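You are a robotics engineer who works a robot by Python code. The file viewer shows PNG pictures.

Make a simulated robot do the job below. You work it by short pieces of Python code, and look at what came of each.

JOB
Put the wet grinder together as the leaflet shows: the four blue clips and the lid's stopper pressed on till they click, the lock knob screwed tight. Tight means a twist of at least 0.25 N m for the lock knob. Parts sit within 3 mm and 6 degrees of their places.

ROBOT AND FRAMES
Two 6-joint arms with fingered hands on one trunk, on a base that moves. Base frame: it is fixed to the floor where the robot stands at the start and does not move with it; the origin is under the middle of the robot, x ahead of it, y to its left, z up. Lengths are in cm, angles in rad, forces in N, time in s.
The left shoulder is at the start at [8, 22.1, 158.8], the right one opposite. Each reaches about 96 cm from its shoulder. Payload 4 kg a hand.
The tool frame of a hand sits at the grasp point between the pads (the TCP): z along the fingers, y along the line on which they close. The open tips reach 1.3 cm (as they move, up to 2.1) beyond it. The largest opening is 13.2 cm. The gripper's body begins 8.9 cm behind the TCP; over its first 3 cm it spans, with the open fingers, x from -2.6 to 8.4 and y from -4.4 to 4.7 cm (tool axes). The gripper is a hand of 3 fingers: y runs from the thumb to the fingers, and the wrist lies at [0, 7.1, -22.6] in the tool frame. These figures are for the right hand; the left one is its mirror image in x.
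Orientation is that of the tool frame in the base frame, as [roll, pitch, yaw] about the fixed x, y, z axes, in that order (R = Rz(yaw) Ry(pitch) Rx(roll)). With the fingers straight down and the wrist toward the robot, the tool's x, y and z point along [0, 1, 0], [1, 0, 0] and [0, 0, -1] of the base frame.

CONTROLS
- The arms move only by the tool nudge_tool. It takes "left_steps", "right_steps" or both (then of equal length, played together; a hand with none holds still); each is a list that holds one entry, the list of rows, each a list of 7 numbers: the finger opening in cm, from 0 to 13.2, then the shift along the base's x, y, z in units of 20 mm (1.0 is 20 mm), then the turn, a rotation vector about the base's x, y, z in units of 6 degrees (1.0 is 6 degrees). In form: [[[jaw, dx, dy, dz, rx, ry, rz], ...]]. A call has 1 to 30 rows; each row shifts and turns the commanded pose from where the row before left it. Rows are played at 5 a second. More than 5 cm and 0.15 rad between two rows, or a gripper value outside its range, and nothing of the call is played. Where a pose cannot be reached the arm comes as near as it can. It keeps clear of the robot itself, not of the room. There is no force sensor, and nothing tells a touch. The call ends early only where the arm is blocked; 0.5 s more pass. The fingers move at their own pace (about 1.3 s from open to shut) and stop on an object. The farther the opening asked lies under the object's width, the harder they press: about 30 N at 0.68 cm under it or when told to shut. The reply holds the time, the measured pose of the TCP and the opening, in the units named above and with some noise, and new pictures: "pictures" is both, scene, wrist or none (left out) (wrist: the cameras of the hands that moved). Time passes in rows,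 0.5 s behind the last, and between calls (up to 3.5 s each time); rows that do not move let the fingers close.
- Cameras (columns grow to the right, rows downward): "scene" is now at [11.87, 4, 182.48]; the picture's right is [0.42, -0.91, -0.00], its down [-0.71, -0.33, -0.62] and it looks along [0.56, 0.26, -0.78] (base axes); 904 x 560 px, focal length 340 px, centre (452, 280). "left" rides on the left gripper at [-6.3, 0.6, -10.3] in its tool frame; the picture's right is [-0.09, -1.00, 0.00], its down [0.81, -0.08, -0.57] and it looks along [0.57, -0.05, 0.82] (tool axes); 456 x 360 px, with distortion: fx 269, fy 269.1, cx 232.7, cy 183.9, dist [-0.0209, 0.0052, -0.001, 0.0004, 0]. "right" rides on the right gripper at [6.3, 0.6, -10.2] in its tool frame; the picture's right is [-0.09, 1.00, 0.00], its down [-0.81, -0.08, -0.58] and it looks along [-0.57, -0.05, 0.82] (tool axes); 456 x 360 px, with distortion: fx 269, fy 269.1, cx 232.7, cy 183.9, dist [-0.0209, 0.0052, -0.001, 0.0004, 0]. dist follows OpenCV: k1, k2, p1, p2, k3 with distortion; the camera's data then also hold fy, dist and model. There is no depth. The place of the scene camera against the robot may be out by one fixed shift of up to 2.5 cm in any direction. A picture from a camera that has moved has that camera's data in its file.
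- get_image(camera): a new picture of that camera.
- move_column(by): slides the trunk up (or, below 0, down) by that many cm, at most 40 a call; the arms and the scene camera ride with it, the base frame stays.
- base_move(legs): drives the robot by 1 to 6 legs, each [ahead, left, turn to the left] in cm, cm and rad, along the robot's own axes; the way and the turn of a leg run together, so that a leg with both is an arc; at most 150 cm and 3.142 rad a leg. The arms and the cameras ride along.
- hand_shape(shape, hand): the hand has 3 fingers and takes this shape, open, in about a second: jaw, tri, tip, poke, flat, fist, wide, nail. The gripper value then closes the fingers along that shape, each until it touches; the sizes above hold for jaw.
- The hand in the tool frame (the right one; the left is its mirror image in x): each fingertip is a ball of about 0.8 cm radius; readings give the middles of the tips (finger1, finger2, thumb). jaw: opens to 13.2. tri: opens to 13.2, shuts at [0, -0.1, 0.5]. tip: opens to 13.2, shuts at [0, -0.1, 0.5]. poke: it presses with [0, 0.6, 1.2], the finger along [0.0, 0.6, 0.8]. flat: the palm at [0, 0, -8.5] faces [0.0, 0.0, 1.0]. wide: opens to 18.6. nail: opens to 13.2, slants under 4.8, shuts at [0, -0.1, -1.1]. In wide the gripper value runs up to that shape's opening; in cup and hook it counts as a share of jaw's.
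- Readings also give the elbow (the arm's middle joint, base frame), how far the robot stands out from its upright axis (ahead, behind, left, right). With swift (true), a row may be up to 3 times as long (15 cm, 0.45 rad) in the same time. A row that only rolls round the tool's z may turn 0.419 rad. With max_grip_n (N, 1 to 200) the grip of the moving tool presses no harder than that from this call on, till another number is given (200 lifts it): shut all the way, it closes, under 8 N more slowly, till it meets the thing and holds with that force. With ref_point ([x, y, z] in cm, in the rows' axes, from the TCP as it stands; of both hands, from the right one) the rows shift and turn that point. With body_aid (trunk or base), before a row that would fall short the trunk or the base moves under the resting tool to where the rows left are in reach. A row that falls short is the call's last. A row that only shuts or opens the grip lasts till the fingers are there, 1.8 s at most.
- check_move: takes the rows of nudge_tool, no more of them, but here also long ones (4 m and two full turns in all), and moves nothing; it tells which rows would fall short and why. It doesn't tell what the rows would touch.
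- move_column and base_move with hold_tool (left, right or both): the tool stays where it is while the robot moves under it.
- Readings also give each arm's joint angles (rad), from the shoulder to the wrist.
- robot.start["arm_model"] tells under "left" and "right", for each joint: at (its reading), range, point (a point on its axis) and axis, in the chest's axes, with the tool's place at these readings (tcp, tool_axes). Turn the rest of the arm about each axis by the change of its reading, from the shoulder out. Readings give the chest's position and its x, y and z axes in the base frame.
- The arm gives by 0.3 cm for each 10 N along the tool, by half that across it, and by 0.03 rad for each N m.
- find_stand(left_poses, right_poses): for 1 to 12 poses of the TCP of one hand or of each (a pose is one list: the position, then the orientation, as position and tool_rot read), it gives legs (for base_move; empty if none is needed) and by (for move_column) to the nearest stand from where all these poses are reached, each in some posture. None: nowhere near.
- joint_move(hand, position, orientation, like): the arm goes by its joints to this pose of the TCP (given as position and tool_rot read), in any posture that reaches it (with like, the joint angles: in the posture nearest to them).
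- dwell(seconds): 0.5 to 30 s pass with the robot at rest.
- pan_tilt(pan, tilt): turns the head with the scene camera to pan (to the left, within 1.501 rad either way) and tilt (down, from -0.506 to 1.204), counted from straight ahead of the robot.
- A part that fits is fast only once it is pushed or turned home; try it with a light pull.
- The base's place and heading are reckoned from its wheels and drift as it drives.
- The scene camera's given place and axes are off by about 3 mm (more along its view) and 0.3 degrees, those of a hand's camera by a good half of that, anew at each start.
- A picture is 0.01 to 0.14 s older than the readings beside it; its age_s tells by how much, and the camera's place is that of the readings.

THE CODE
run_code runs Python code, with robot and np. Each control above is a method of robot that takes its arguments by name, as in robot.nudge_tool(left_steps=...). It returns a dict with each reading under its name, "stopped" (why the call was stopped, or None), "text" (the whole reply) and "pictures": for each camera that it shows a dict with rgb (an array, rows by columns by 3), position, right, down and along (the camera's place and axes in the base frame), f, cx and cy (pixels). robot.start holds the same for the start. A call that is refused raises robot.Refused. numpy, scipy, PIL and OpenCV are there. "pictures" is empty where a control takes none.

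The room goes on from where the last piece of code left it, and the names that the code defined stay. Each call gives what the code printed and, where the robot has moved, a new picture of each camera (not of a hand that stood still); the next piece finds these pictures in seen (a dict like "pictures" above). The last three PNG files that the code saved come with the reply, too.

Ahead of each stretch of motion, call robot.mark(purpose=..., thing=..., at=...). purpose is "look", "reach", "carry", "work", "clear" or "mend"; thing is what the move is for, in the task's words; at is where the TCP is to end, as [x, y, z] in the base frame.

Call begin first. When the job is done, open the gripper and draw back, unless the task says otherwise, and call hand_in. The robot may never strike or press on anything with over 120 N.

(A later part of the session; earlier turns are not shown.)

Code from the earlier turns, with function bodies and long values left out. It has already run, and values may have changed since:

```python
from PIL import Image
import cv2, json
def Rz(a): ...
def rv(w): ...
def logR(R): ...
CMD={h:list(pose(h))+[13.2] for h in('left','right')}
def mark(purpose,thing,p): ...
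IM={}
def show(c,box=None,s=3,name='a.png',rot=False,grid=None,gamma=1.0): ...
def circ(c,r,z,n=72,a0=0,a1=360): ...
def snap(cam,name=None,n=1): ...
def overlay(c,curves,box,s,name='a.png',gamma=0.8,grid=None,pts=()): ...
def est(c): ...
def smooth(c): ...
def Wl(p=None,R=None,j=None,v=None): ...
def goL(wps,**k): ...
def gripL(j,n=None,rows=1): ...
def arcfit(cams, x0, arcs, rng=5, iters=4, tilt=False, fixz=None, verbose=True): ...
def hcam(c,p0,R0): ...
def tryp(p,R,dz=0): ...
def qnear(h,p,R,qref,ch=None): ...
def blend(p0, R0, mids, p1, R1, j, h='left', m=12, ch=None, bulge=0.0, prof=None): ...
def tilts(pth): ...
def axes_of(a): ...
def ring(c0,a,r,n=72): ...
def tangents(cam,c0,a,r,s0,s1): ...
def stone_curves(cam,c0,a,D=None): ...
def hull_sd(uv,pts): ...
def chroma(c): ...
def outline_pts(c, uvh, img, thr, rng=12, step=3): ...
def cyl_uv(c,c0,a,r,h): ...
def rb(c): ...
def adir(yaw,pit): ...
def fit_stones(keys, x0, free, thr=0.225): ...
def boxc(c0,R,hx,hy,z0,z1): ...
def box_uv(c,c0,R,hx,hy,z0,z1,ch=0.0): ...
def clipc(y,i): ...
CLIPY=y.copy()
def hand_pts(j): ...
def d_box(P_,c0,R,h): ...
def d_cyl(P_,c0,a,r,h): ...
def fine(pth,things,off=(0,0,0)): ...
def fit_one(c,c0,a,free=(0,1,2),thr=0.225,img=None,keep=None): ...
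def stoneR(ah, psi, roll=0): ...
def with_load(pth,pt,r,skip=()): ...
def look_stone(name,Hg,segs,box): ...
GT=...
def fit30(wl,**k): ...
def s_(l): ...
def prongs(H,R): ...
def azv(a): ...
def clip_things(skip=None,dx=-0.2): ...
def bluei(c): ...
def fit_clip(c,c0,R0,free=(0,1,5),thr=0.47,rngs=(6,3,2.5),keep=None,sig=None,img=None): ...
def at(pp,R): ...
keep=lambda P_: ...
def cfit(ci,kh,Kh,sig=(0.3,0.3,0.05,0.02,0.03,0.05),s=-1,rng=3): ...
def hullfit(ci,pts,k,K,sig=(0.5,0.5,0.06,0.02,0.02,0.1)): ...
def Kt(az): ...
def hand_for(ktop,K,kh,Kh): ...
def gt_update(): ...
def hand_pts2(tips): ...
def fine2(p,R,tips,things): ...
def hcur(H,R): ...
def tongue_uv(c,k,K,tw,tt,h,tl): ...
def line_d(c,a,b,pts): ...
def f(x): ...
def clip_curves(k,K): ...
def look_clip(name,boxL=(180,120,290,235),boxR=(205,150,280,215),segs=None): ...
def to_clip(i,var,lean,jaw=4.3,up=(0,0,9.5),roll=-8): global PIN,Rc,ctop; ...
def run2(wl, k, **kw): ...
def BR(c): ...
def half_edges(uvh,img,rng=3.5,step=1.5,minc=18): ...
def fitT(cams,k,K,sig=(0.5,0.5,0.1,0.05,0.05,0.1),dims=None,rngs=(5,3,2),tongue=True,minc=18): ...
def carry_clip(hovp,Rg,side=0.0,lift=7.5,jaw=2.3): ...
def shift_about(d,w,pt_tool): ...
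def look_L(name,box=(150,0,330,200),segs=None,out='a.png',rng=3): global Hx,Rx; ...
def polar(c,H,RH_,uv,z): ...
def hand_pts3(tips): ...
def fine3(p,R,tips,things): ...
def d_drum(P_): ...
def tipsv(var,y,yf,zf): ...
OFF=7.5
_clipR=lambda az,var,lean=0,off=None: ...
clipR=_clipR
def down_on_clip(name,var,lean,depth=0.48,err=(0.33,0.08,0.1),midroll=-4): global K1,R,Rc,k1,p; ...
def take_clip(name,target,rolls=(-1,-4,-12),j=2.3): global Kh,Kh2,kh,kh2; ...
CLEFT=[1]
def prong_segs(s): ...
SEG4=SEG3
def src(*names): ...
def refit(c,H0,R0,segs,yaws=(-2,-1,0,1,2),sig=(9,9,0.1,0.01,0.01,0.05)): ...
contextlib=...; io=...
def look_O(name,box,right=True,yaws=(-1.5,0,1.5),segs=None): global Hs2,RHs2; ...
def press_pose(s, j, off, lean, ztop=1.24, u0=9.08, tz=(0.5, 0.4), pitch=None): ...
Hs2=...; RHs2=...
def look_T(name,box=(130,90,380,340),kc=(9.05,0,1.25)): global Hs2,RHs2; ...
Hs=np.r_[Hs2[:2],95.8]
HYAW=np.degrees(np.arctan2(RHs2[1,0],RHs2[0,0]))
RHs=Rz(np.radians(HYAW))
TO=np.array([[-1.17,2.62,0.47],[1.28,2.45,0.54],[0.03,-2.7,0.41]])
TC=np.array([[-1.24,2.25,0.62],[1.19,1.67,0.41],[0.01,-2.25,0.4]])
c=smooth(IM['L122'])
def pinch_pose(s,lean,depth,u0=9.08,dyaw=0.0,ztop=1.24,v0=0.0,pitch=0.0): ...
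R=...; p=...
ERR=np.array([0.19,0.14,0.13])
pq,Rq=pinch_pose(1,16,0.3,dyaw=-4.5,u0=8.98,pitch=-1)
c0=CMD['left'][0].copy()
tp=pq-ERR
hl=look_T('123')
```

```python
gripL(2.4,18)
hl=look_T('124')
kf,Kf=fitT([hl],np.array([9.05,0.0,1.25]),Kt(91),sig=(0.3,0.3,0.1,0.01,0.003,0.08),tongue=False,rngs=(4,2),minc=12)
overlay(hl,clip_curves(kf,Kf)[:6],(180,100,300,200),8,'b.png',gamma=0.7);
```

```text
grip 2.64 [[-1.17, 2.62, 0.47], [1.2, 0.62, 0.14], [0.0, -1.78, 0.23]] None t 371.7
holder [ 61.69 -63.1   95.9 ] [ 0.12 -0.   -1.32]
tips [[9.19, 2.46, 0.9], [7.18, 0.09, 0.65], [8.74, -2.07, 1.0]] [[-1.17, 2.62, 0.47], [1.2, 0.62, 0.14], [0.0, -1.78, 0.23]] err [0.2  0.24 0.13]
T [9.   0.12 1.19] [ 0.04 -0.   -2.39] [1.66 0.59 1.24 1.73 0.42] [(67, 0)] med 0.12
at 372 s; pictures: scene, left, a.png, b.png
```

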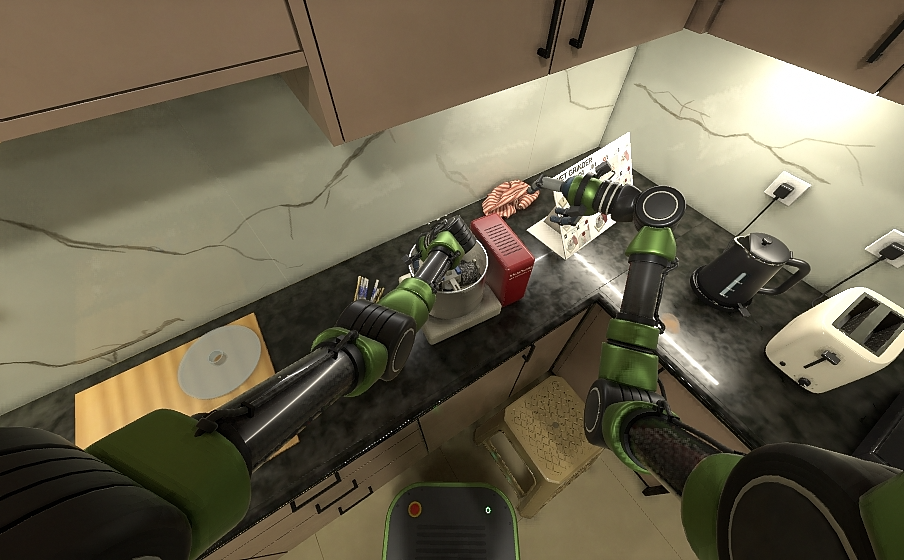

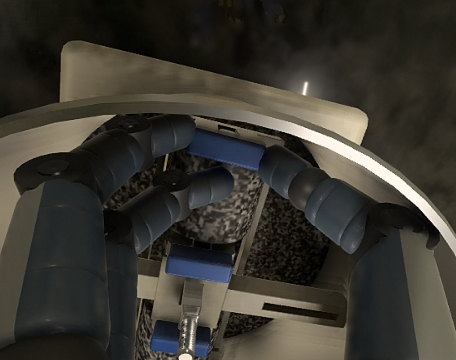

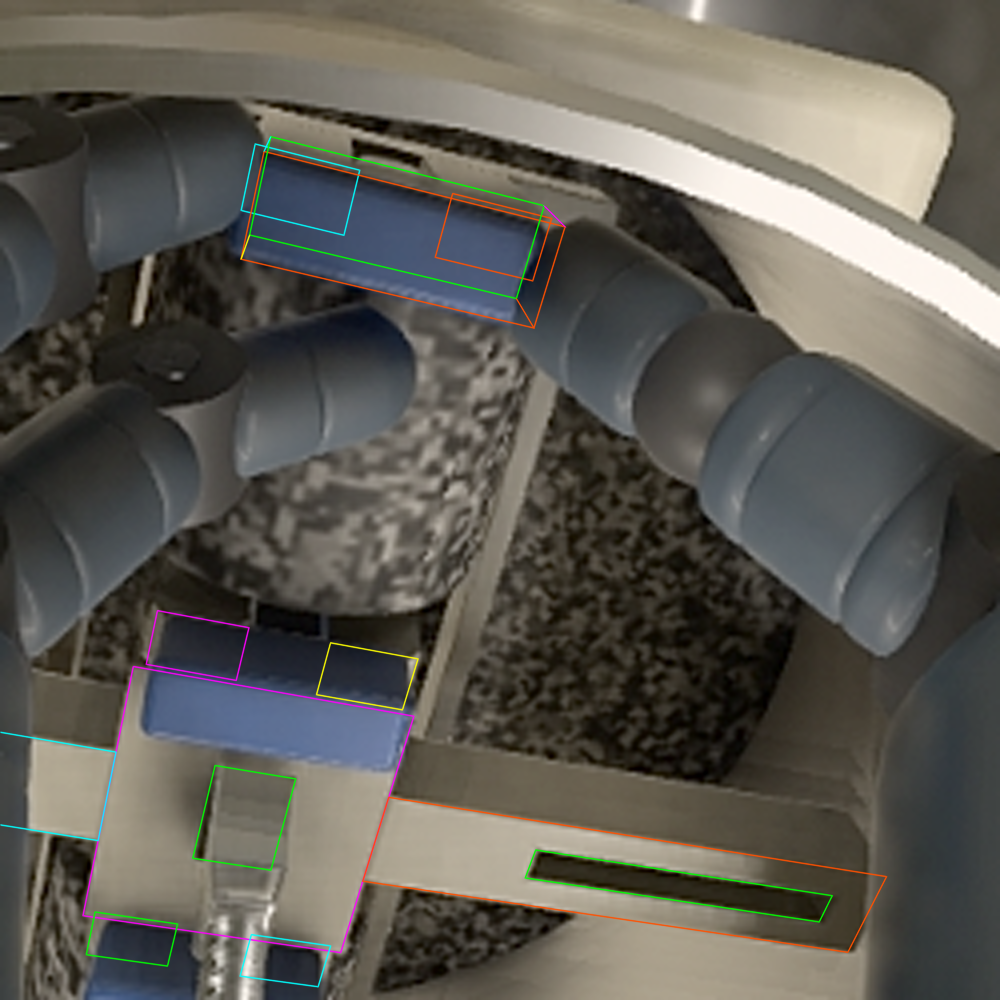

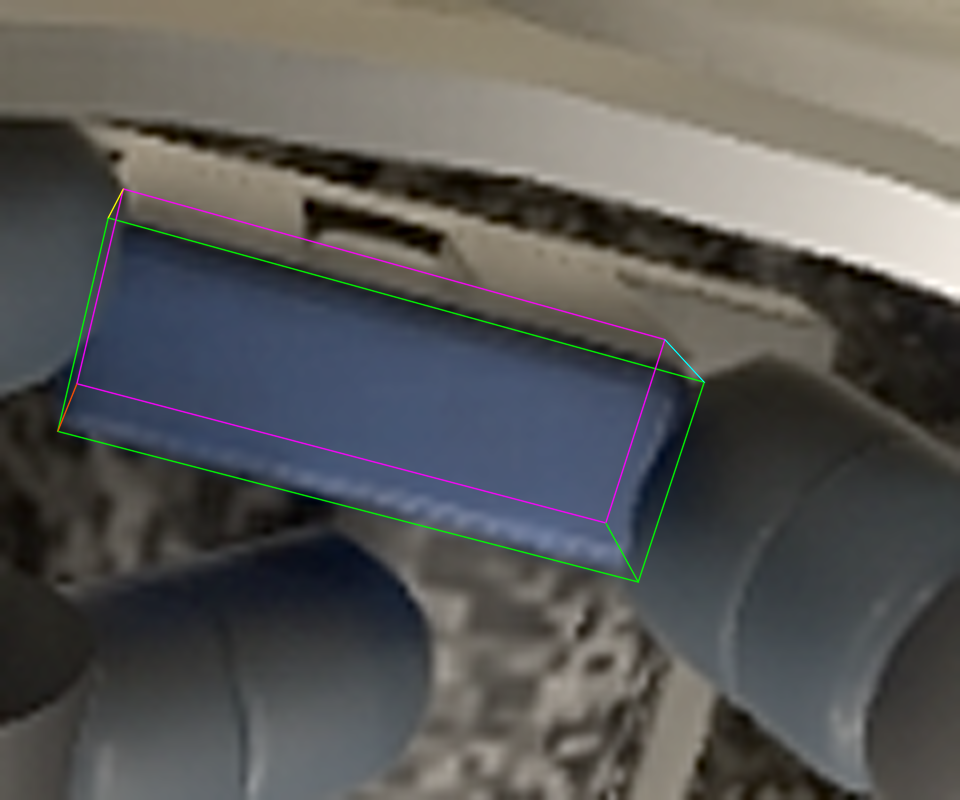

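```python
c0=CMD['left'][0].copy();NEUT=c0.copy();dn=c0+RHs2@[0.03,0,-0.8]
mark('work','blue clip',dn)
goL([Wl(dn,None,None,0.2)],skip=('gdrum','shaft'),minclr=0.0,blend=2.0)
hl=look_T('125')
kf,Kf=fitT([hl],np.array([9.05,0.0,1.15]),Kt(90),sig=(0.3,0.3,0.1,0.01,0.003,0.08),tongue=False,rngs=(4,2),minc=12)
overlay(hl,clip_curves(kf,Kf)[:6],(180,100,300,200),8,'b.png',gamma=0.7);
```

```text
left rows 6 ikerr 0.00@0 margins [1.49 1.4  0.5  2.04 0.79 1.01] maxdq 0.02 qend [-0.38  0.77  0.53 -0.82 -1.19 -1.96] {}
left at [ 63.47 -55.06  96.81] err [0.44 0.   0.68] rot [-0.09  0.12 -0.04] jaw 2.69 t 373.5
holder [ 61.74 -63.19  95.85] [-0.43 -0.23 -2.13]
tips [[9.12, 2.29, 0.71], [7.08, 0.11, 0.62], [8.79, -2.3, 0.76]] [[-1.1, 2.44, 0.5], [1.25, 0.66, -0.01], [0.04, -2.02, 0.31]] err [0.36 0.11 0.65]
T [ 9.09 -0.04  1.06] [ 0.09 -0.    1.46] [1.66 0.59 1.24 1.73 0.42] [(81, 0)] med 0.14
at 374 s; pictures: scene, a.png, b.png
```

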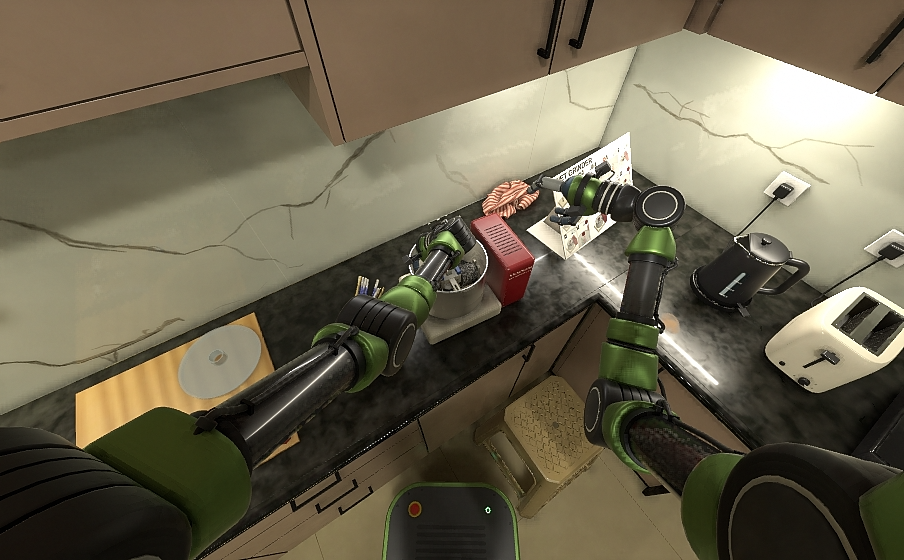

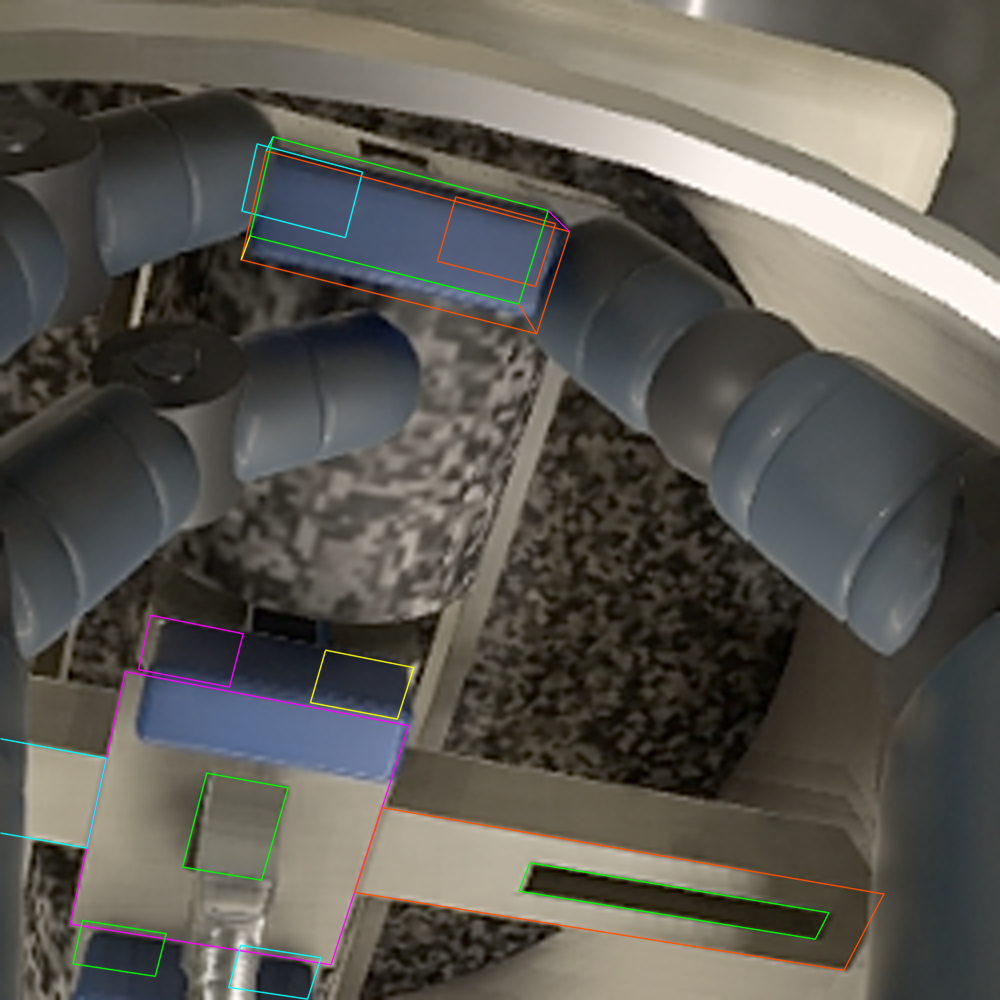

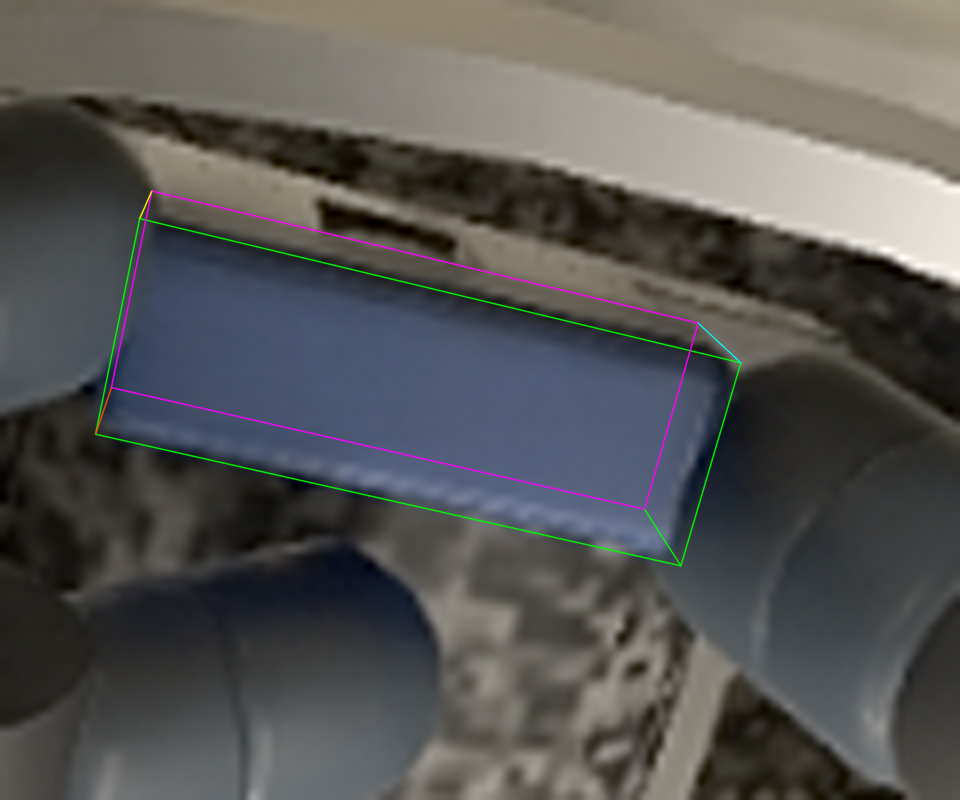

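```python
up=NEUT+[0,0,0.5]
mark('work','blue clip',up)
goL([Wl(NEUT,None,None,0.4),Wl(up,None,None,0.2)],skip=('gdrum','shaft'),minclr=0.0,blend=2.0)
hl=look_T('126')
kf,Kf=fitT([hl],np.array([9.05,0.0,1.5]),Kt(90),sig=(0.3,0.3,0.4,0.01,0.003,0.08),tongue=False,rngs=(4,2),minc=12)
cr=snap('right','R126',3)
Image.fromarray(np.hstack([show(IM[n],(190,130,290,240),7,None,gamma=0.7) for n in ('R119','R126')])).save('c.png')
```

```text
left rows 7 ikerr 0.00@4 margins [1.49 1.38 0.47 2.04 0.78 1.  ] maxdq 0.03 qend [-0.38  0.75  0.6  -0.81 -1.23 -2.01] {}
left at [ 63.13 -54.97  97.53] err [0.11 0.12 0.1 ] rot [ 0.02  0.18 -0.03] jaw 2.62 t 375.6
holder [ 61.67 -63.16  95.83] [ 1.02 -0.21 -1.61]
tips [[9.19, 2.36, 1.27], [7.13, 1.02, 0.89], [8.9, -2.45, 1.23]] [[-1.1, 2.44, 0.5], [1.19, 1.49, 0.32], [0.03, -2.25, 0.43]] err [0.14 0.21 0.11]
T [ 9.02 -0.09  1.04] [0.08 0.   1.62] [1.66 0.59 1.24 1.73 0.42] [(76, 0)] med 0.15
at 376 s; pictures: scene, left, a.png, c.png
```

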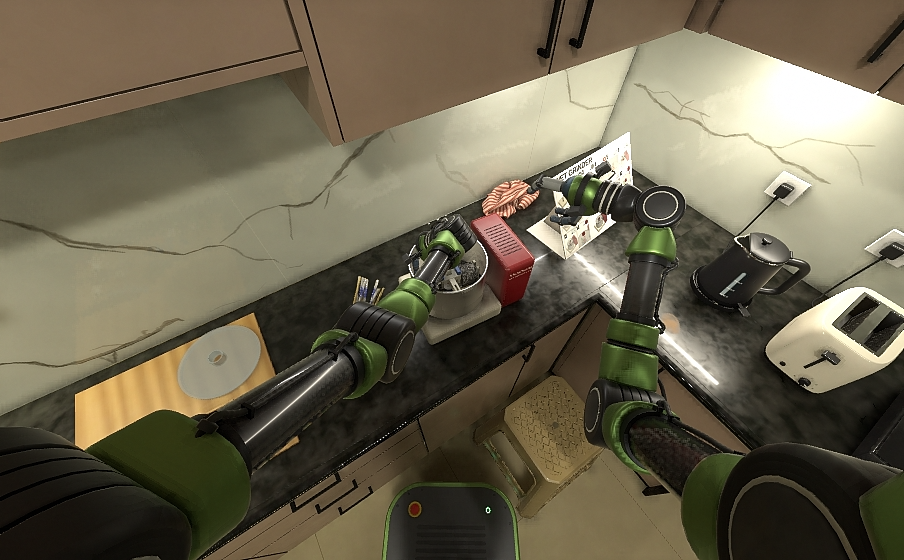

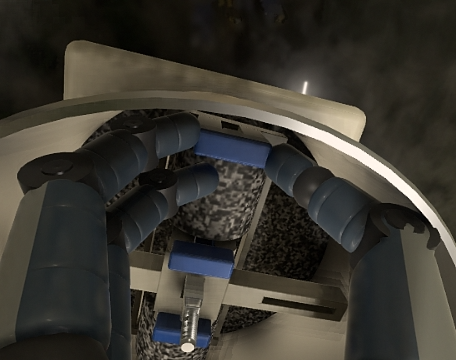

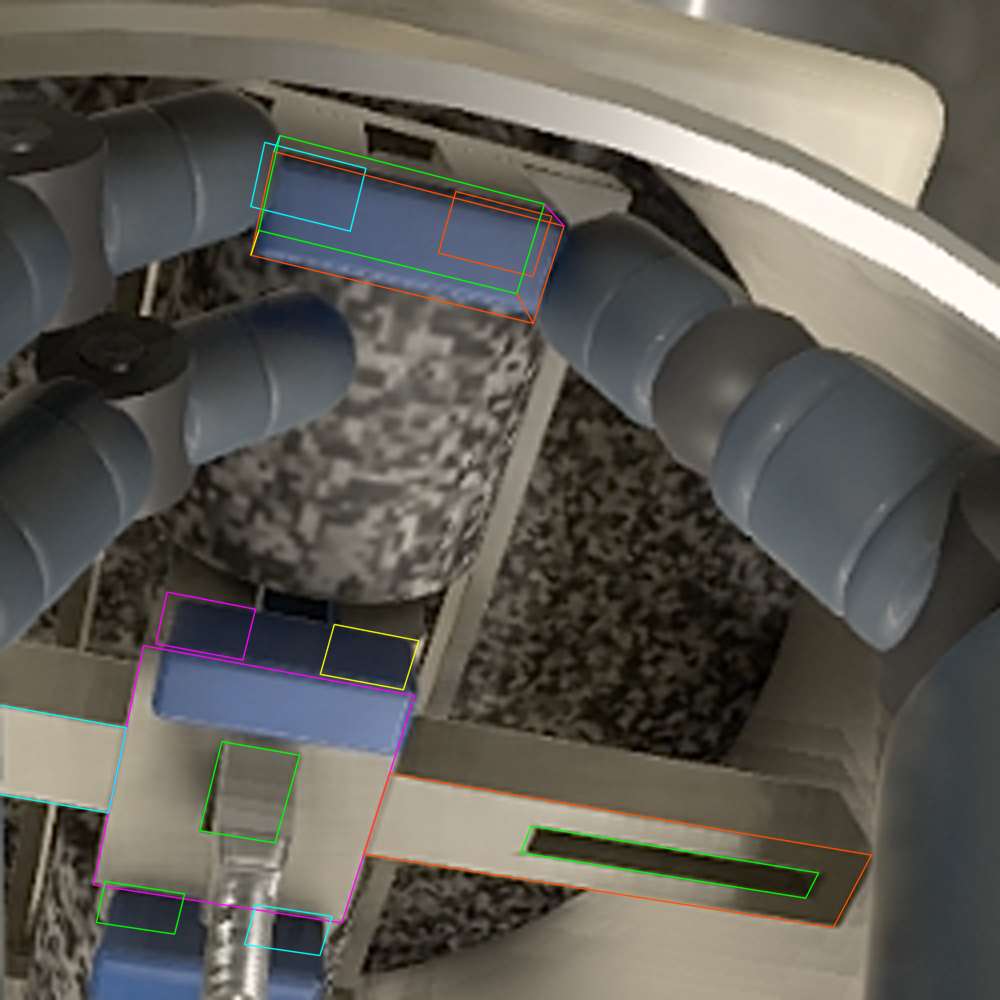

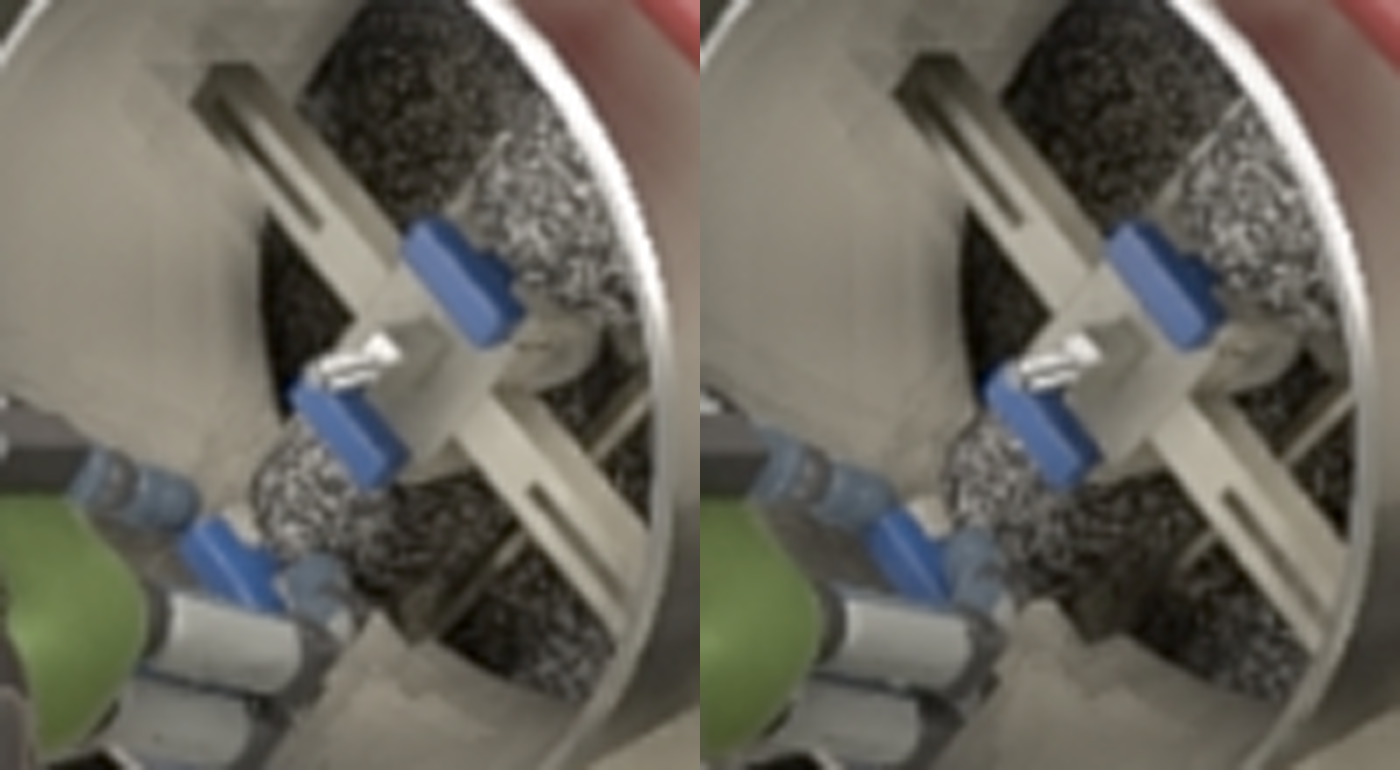

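```python
def level_cam(nm):
    c=smooth(IM[nm])
    with contextlib.redirect_stdout(io.StringIO()):
        H_,R_=refit(c,np.r_[Hs2[:2],95.8],Rz(np.radians(82)),SEG4,yaws=(-2,-1,0,1,2),sig=(9,9,0.1,0.001,0.001,0.05))
    return hcam(c,H_,R_),H_,R_
outs=[]
for nm in ('L116','L123','L125','L126'):
    h_,H_,R_=level_cam(nm);print(nm,H_)
    cur=[np.array([[9.46,-3.75,-4.2],[9.46,3.75,-4.2]]),np.array([[9.46,-3.75,-5.3],[9.46,3.75,-5.3]]),np.array([[9.46,-3.75,-4.2],[0,-3.75,-4.2]]),np.array([[9.46,-3.25,-4.2],[0,-3.25,-4.2]])]+clip_curves(np.array([-2.66,0,1.26]),Kt(90))[:1]
    outs.append(overlay(h_,cur,(180,100,310,200),6,None,gamma=0.6))
Image.fromarray(np.vstack([np.hstack(outs[:2]),np.hstack(outs[2:])])).save('a.png')
a=IM['R119']['rgb'].astype(float).mean(2);b=IM['R126']['rgb'].astype(float).mean(2)
def track(a,b,x,y,w=6):
    A=cv2.resize(a[y-w:y+w,x-w:x+w].astype(np.float32),None,fx=8,fy=8,interpolation=cv2.INTER_CUBIC);B=cv2.resize(b[y-w-4:y+w+4,x-w-4:x+w+4].astype(np.float32),None,fx=8,fy=8,interpolation=cv2.INTER_CUBIC)
    m=cv2.matchTemplate(B,A,cv2.TM_CCOEFF_NORMED);i=np.unravel_index(m.argmax(),m.shape);return (i[1]/8-4,i[0]/8-4,round(float(m.max()),2))
for n,(x,y) in {'shaft':(245,180),'Li':(243,196),'Ri':(260,176),'Lstone':(232,201),'corner':(250,218),'rim':(284,175)}.items(): print(n,track(a,b,x,y,5))
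```

```text
L116 [ 61.74 -63.13  95.83]
L123 [ 61.76 -63.18  95.84]
L125 [ 61.75 -63.17  95.87]
L126 [ 61.66 -63.19  95.79]
shaft (np.float64(-0.125), np.float64(0.0), 0.98)
Li (np.float64(-1.0), np.float64(-0.125), 0.87)
Ri (np.float64(0.25), np.float64(0.375), 0.97)
Lstone (np.float64(-1.875), np.float64(-3.625), 0.73)
corner (np.float64(-3.5), np.float64(-1.0), 0.84)
rim (np.float64(0.25), np.float64(0.5), 0.99)
at 376 s; pictures: a.png
```

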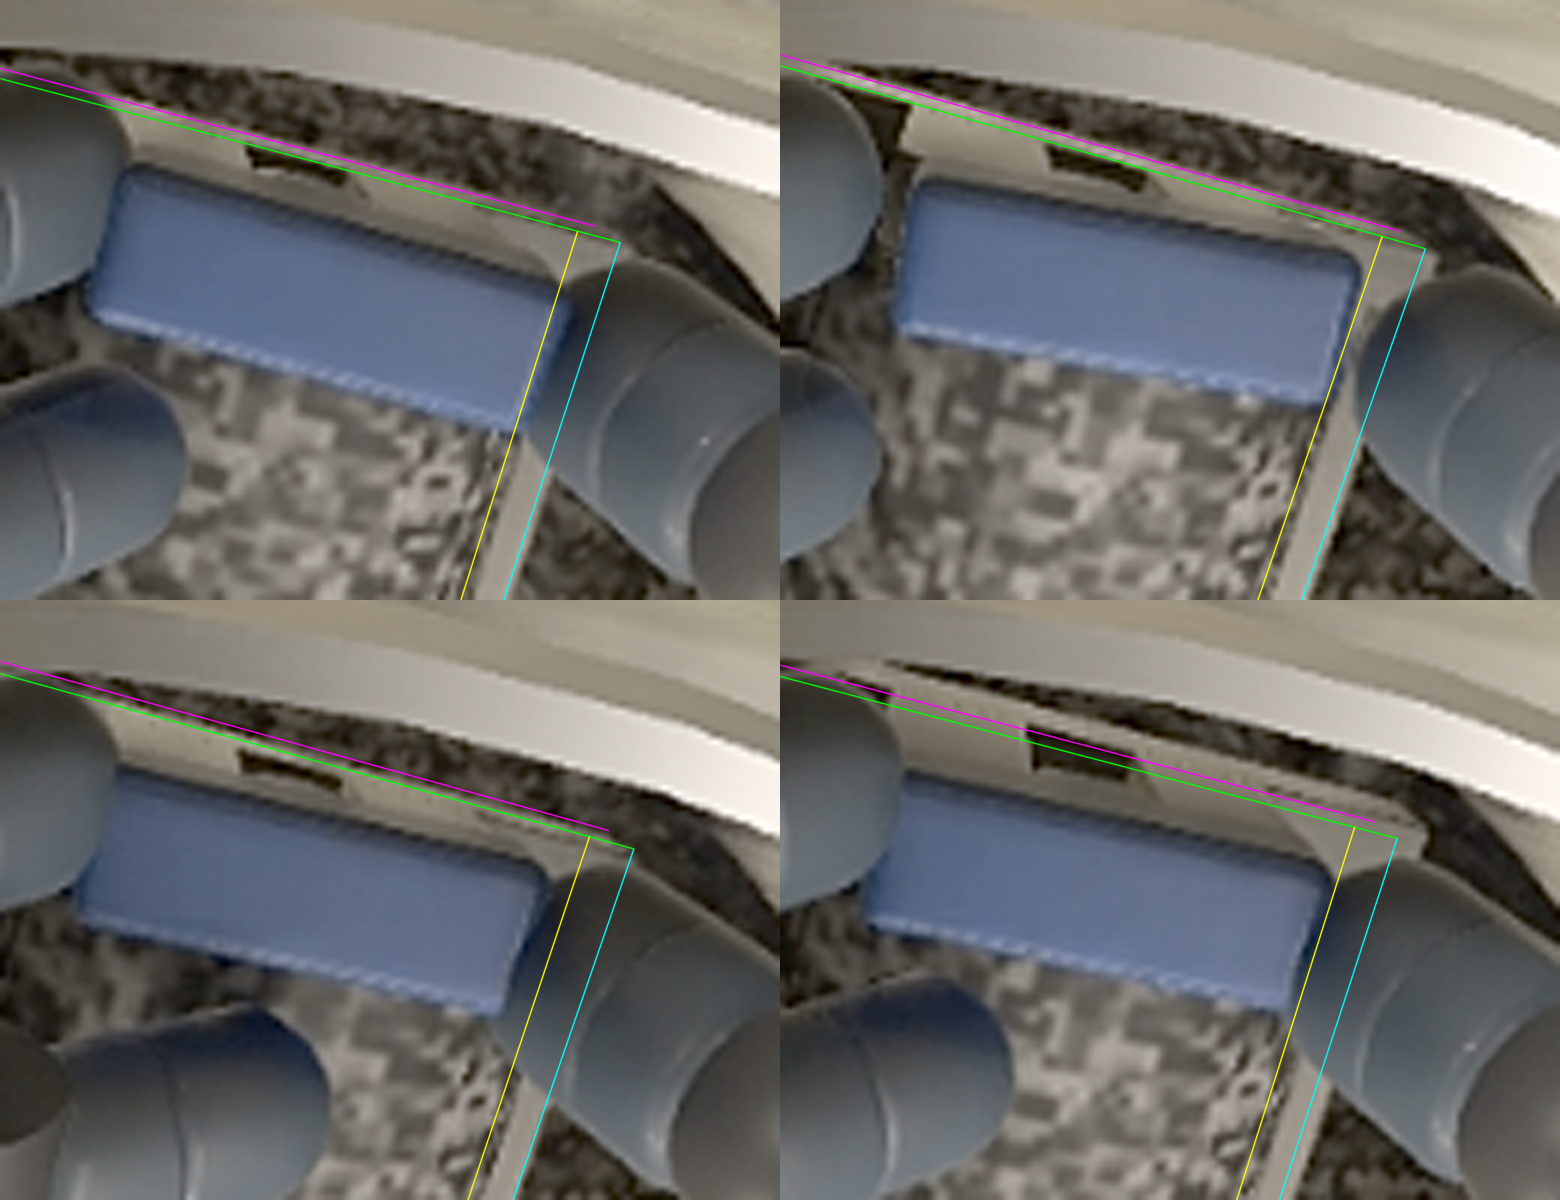

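```python
mark('clear','blue clip',NEUT)
goL([Wl(NEUT+[0,0,-0.05],None,None,0.3)],skip=('gdrum','shaft'),minclr=0.0,blend=1.0);gripL(3.55)
hl=look_T('127')
kf,Kf=fitT([hl],np.array([9.05,0.0,1.25]),Kt(90),sig=(0.3,0.3,0.1,0.003,0.003,0.08),tongue=False,rngs=(4,2),minc=12)
Hs=np.r_[Hs2[:2],95.8];HYAW=np.degrees(np.arctan2(RHs2[1,0],RHs2[0,0]));RHs=Rz(np.radians(HYAW));gt_update()
GT['clipLo']=lambda P_:d_box(P_,Hs+RHs@[9.07,0,0.62],RHs,[0.59,1.66,0.62])
print(OFF,CLEFT)
wl,pc=to_clip(1,+1,15,jaw=4.4,up=(-0.3,-3.0,9.5),roll=-10)
```

```text
left rows 3 ikerr 0.00@0 margins [1.49 1.41 0.56 2.05 0.78 0.99] maxdq 0.02 qend [-0.38  0.75  0.59 -0.81 -1.22 -2.  ] {}
left at [ 63.31 -54.9   97.11] err [0.29 0.19 0.23] rot [ 0.02  0.18 -0.03] jaw 2.56 t 376.8
grip 3.52 [[-1.18, 2.74, 0.49], [1.14, 1.76, 0.31], [-0.04, -2.63, 0.52]] None t 377.8
holder [ 61.69 -63.12  95.84] [ 0.21  0.07 -1.67]
tips [[9.13, 2.7, 0.93], [7.05, 1.33, 0.52], [8.97, -2.78, 0.83]] [[-1.18, 2.74, 0.49], [1.14, 1.76, 0.31], [-0.04, -2.63, 0.52]] err [0.14 0.18 0.19]
T [ 9.11 -0.02  1.28] [-0.01  0.    1.78] [1.66 0.59 1.24 1.73 0.42] [(86, 0)] med 0.12
7.5 [1]
grip [([0.87, 0.24, 1.06, -0.5, -1.89, -0.34], 0.12, 4)]
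hover [([0.9, 0.09, 1.35, -0.46, -1.86, -0.37], 0.15, 4)]
left rows 35 ikerr 0.00@34 margins [0.96 1.03 0.46 2.06 0.14 0.83] maxdq 0.20 qend [ 0.9   0.09  1.35 -0.46 -1.86 -0.37] {'gdrum': (-0.2, 'fing', 0), 'cup': (3.8, 'tip', 16), 'clips': (1.0, 'tip', 34)}
[16. 16. 10.  9. 15. 20. 26. 27. 27. 28. 23. 18.] (np.float64(7.3), 'wrist', 'tip', 4)
{'drum': (0.33, 'th', 0), 'shaft': (4.42, 'f+', 3), 'hub': (3.46, 'f+', 1), 'rails': (3.96, 'f+', 0), 'forks': (0.55, 'th', 0), 'stones': (0.46, 'f+', 0), 'clipLi': (2.28, 'f+', 1), 'clipRi': (7.19, 'f+', 2), 'clipLo': (0.16, 'th', 0)}
{'wip': (4.04, 'cam', 9), 'rail': (2.31, 'f-', 9), 'bush': (2.78, 'th', 9), 'clip1': (1.39, 'th', 9)}
free rows 35 in 30: step 3.7399512574554885 0.14516828022558484
True
{'rail': (0.53, 'f-', 0), 'wip': (2.21, 'cam', 0), 'bush': (2.23, 'th', 0), 'clip1': (0.47, 'f+', 0)}
at 378 s; pictures: scene, left, a.png
```

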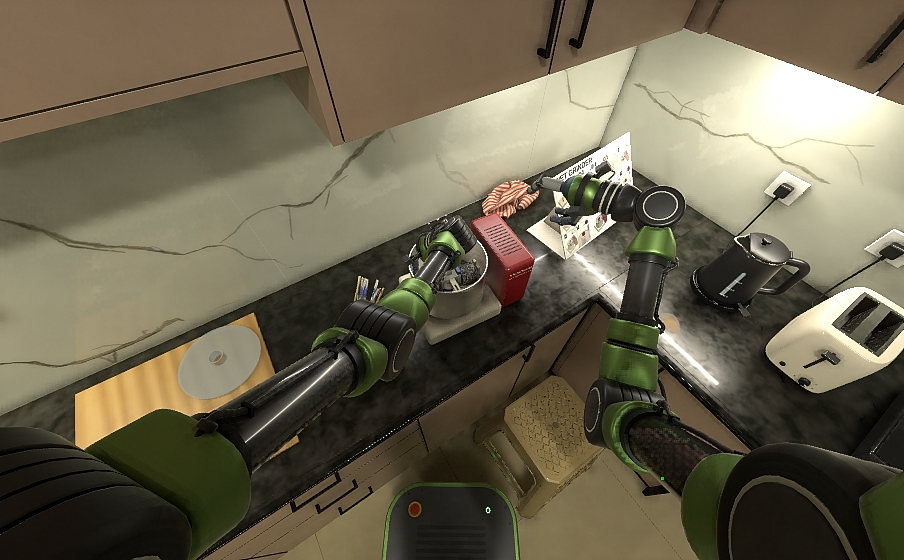

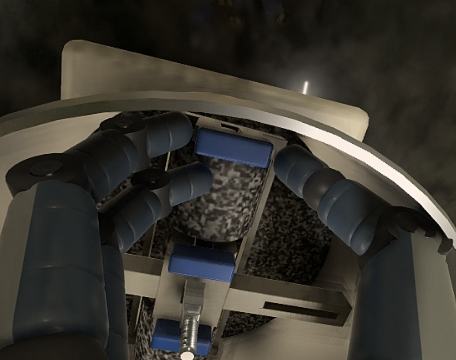

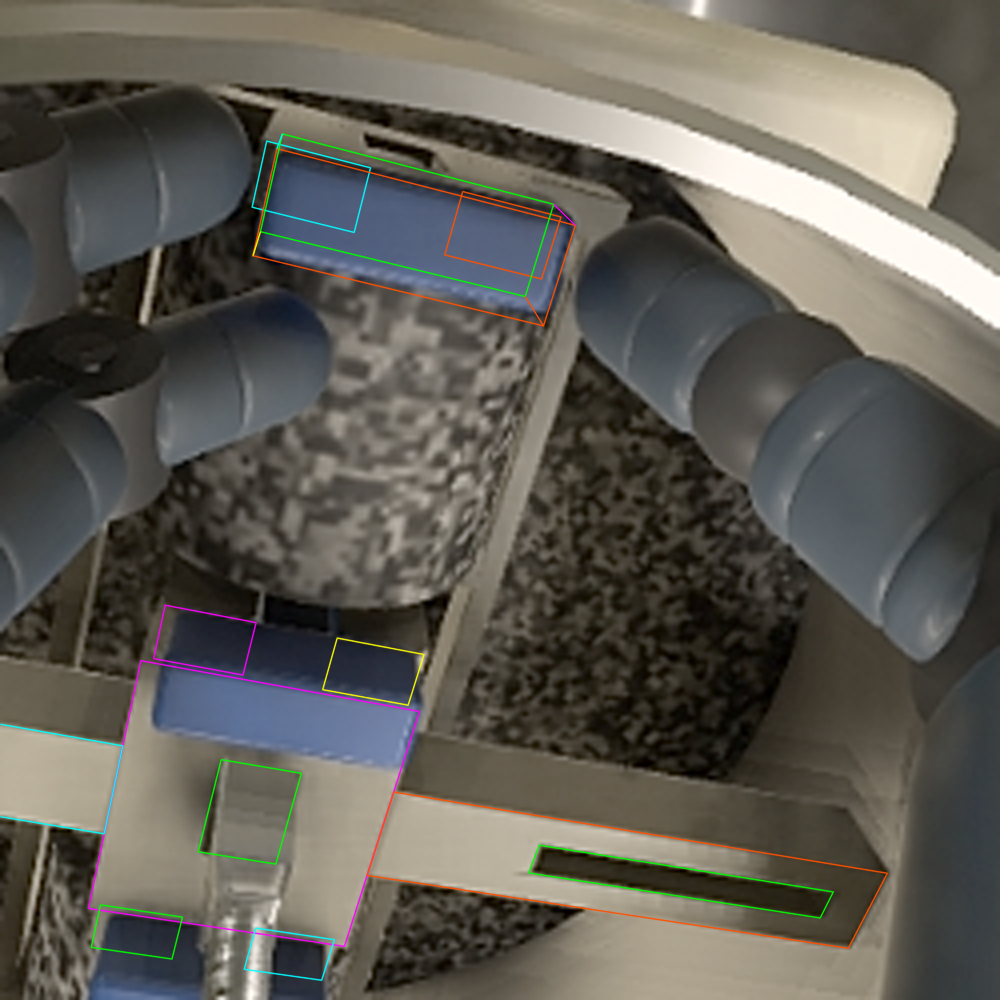

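```python
TOr=np.array([[-1.2,2.55,0.5],[1.2,2.55,0.5],[0.0,-2.6,0.41]]);TCr=np.array([[-1.2,1.6,0.41],[1.24,2.25,0.62],[0.01,-2.25,0.4]])
for lean in (15,17,18.5):
  for dy in (4.5,6):
    for u0 in (8.9,9.0):
      p,R=pinch_pose(-1,lean,0.3,dyaw=dy,u0=u0,pitch=-1)
      print(lean,dy,u0,[{k:v[:2] for k,v in fine3(p,R,T_,{k:GT[k] for k in('drum','stones')}).items()} for T_ in(TOr,TCr)],((p+TCr[[1,2]]@R.T-Hs)@RHs).round(2).tolist(),[[t[0][2] for t in tryp(p-[0.2,0.1,0.8],R,dz)] for dz in(-3,-4.5)])
p,R=pinch_pose(-1,17,0.3,dyaw=5,u0=8.95,pitch=-1)
print(np.degrees(logR(RHs.T@R@clipR(HYAW+90,1,17,11).T@RHs)),fine3(p,R,TCr,GT))
# rim of the drum in the last pictures
for nm in ('R126','R119'):
    c=smooth(IM[nm]);arcfit([c],[61.75,-63.2,102.4],[(10.8,0,0,360,0,None)],rng=2,fixz=102.4)
for nm in ('L127','L123'):
    c=smooth(IM[nm]);overlay(c,[circ(Hs[:2],10.78,102.4),circ(Hs[:2],11.15,102.4)],None,2,None,gamma=0.6)
overlay(smooth(IM['R126']),[circ(Hs[:2],10.78,102.4),circ(Hs[:2],11.15,102.4)],(170,100,310,270),6,'a.png',gamma=0.8);
```

```text
15 4.5 8.9 [{'drum': (0.08, 'th'), 'stones': (0.36, 'f-')}, {'drum': (0.19, 'th'), 'stones': (0.08, 'f-')}] [[-9.08, 2.33, 0.9], [-8.73, -2.33, 0.98]] [[0.61], [0.7]]
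15 4.5 9.0 [{'drum': (-0.0, 'th'), 'stones': (0.36, 'f-')}, {'drum': (0.11, 'th'), 'stones': (0.08, 'f-')}] [[-9.18, 2.33, 0.9], [-8.83, -2.33, 0.98]] [[0.6], [0.69]]
15 6 8.9 [{'drum': (0.21, 'th'), 'stones': (0.39, 'f-')}, {'drum': (0.32, 'th'), 'stones': (0.09, 'f-')}] [[-9.14, 2.32, 0.9], [-8.67, -2.32, 0.98]] [[0.61], [0.7]]
15 6 9.0 [{'drum': (0.13, 'th'), 'stones': (0.39, 'f-')}, {'drum': (0.23, 'th'), 'stones': (0.09, 'f-')}] [[-9.24, 2.32, 0.9], [-8.77, -2.32, 0.98]] [[0.6], [0.69]]
17 4.5 8.9 [{'drum': (0.23, 'th'), 'stones': (0.29, 'f-')}, {'drum': (0.34, 'th'), 'stones': (0.0, 'f-')}] [[-9.08, 2.33, 0.9], [-8.73, -2.33, 0.98]] [[0.66], [0.74]]
17 4.5 9.0 [{'drum': (0.14, 'th'), 'stones': (0.29, 'f-')}, {'drum': (0.25, 'th'), 'stones': (0.0, 'f-')}] [[-9.18, 2.33, 0.9], [-8.83, -2.33, 0.98]] [[0.65], [0.73]]
17 6 8.9 [{'drum': (0.36, 'th'), 'stones': (0.32, 'f-')}, {'drum': (0.47, 'th'), 'stones': (0.02, 'f-')}] [[-9.14, 2.32, 0.9], [-8.67, -2.32, 0.98]] [[0.66], [0.74]]
17 6 9.0 [{'drum': (0.28, 'th'), 'stones': (0.32, 'f-')}, {'drum': (0.38, 'th'), 'stones': (0.02, 'f-')}] [[-9.24, 2.32, 0.9], [-8.77, -2.32, 0.98]] [[0.65], [0.74]]
18.5 4.5 8.9 [{'drum': (0.34, 'th'), 'stones': (0.24, 'f-')}, {'drum': (0.45, 'th'), 'stones': (-0.05, 'f-')}] [[-9.08, 2.33, 0.9], [-8.73, -2.33, 0.98]] [[0.69], [0.77]]
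18.5 4.5 9.0 [{'drum': (0.25, 'th'), 'stones': (0.24, 'f-')}, {'drum': (0.36, 'th'), 'stones': (-0.05, 'f-')}] [[-9.18, 2.33, 0.9], [-8.83, -2.33, 0.98]] [[0.68], [0.76]]
18.5 6 8.9 [{'drum': (0.47, 'th'), 'stones': (0.27, 'f-')}, {'drum': (0.55, 'f+'), 'stones': (-0.03, 'f-')}] [[-9.14, 2.32, 0.9], [-8.67, -2.32, 0.98]] [[0.69], [0.77]]
18.5 6 9.0 [{'drum': (0.39, 'th'), 'stones': (0.27, 'f-')}, {'drum': (0.45, 'f+'), 'stones': (-0.03, 'f-')}] [[-9.24, 2.32, 0.9], [-8.77, -2.32, 0.98]] [[0.69], [0.77]]
[ 0.3   0.01 -0.  ] {'drum': (0.34, 'th', 15), 'shaft': (3.8, 'cam', 1), 'hub': (3.54, 'f-', 5), 'rails': (4.25, 'f-', 0), 'forks': (0.29, 'f+', 0), 'stones': (0.01, 'f-', 0), 'clipLi': (6.1, 'cam', 2), 'clipRi': (2.3, 'f-', 8), 'clipLo': (8.33, 'cam', 2)}
arcfit [ 61.93 -63.26 102.4 ] tilt [ 0. -0.] [74] med 1.09
arcfit [ 61.9  -63.12 102.4 ] tilt [ 0. -0.] [76] med 1.11
at 378 s; pictures: a.png
```

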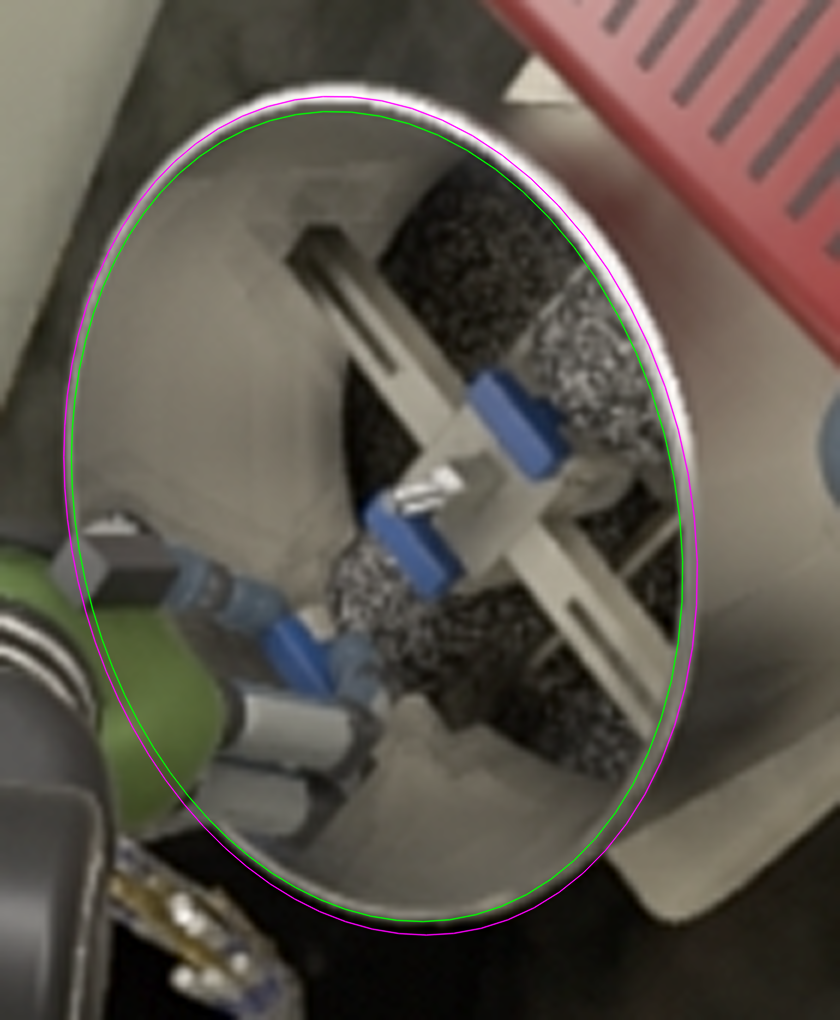

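```python
wl,pc=to_clip(1,+1,16,jaw=4.4,up=(-0.3,-3.0,9.5),roll=-10)
mark('reach','blue clip',pc)
goL(wl,n=30,skip=('gdrum','clips'),minclr=0.8)
cl=snap('left','L128',3);c=smooth(cl)
k0,K0=fit_clip(c,clipc(CLIPY,1)+[-0.3,0,0],Rz(np.radians(-0.8)))
k0,K0=fitT([c],k0,K0,sig=(1,1,0.1,0.002,0.002,0.1),tongue=False)
overlay(c,clip_curves(k0,K0)[:6],None,3,'a.png',gamma=0.7,grid=20);
```

```text
grip [([0.87, 0.24, 1.05, -0.5, -1.89, -0.33], 0.12, 4)]
hover [([0.89, 0.09, 1.35, -0.47, -1.85, -0.35], 0.15, 4)]
left rows 35 ikerr 0.00@34 margins [0.97 1.02 0.46 2.06 0.14 0.83] maxdq 0.20 qend [ 0.89  0.09  1.35 -0.47 -1.85 -0.35] {'gdrum': (-0.2, 'fing', 0), 'cup': (3.9, 'tip', 16), 'clips': (1.0, 'tip', 34)}
[16. 16. 10.  9. 15. 21. 26. 27. 28. 28. 24. 19.] (np.float64(7.3), 'wrist', 'tip', 4)
{'drum': (0.33, 'th', 0), 'shaft': (4.42, 'f+', 3), 'hub': (3.46, 'f+', 1), 'rails': (3.96, 'f+', 0), 'forks': (0.55, 'th', 0), 'stones': (0.46, 'f+', 0), 'clipLi': (2.28, 'f+', 1), 'clipRi': (7.19, 'f+', 2), 'clipLo': (0.16, 'th', 0)}
{'wip': (3.85, 'cam', 9), 'rail': (2.28, 'f-', 9), 'bush': (2.76, 'th', 9), 'clip1': (1.39, 'th', 9)}
free rows 35 in 30: step 3.753219661659652 0.14529716887967634
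True
{'rail': (0.52, 'f-', 0), 'wip': (2.01, 'cam', 0), 'bush': (2.2, 'th', 0), 'clip1': (0.47, 'f+', 0)}
left rows 30 ikerr 0.00@17 margins [0.97 1.02 0.46 2.06 0.14 0.82] maxdq 0.23 qend [ 0.89  0.09  1.35 -0.47 -1.85 -0.35] {'cup': (3.8, 'tip', 14)}
left at [56.8   8.22 86.77] err [ 0.26  0.21 -0.08] rot [-0.03 -0.02  0.08] jaw 4.53 t 384.9
clip [57.1   8.66 84.78] [0.   0.   0.04] 120 0.28
T [57.09  8.66 84.75] [0.   0.   0.12] [1.66 0.59 1.24 1.73 0.42] [(108, 0)] med 0.08
at 385 s; pictures: scene, left, a.png
```

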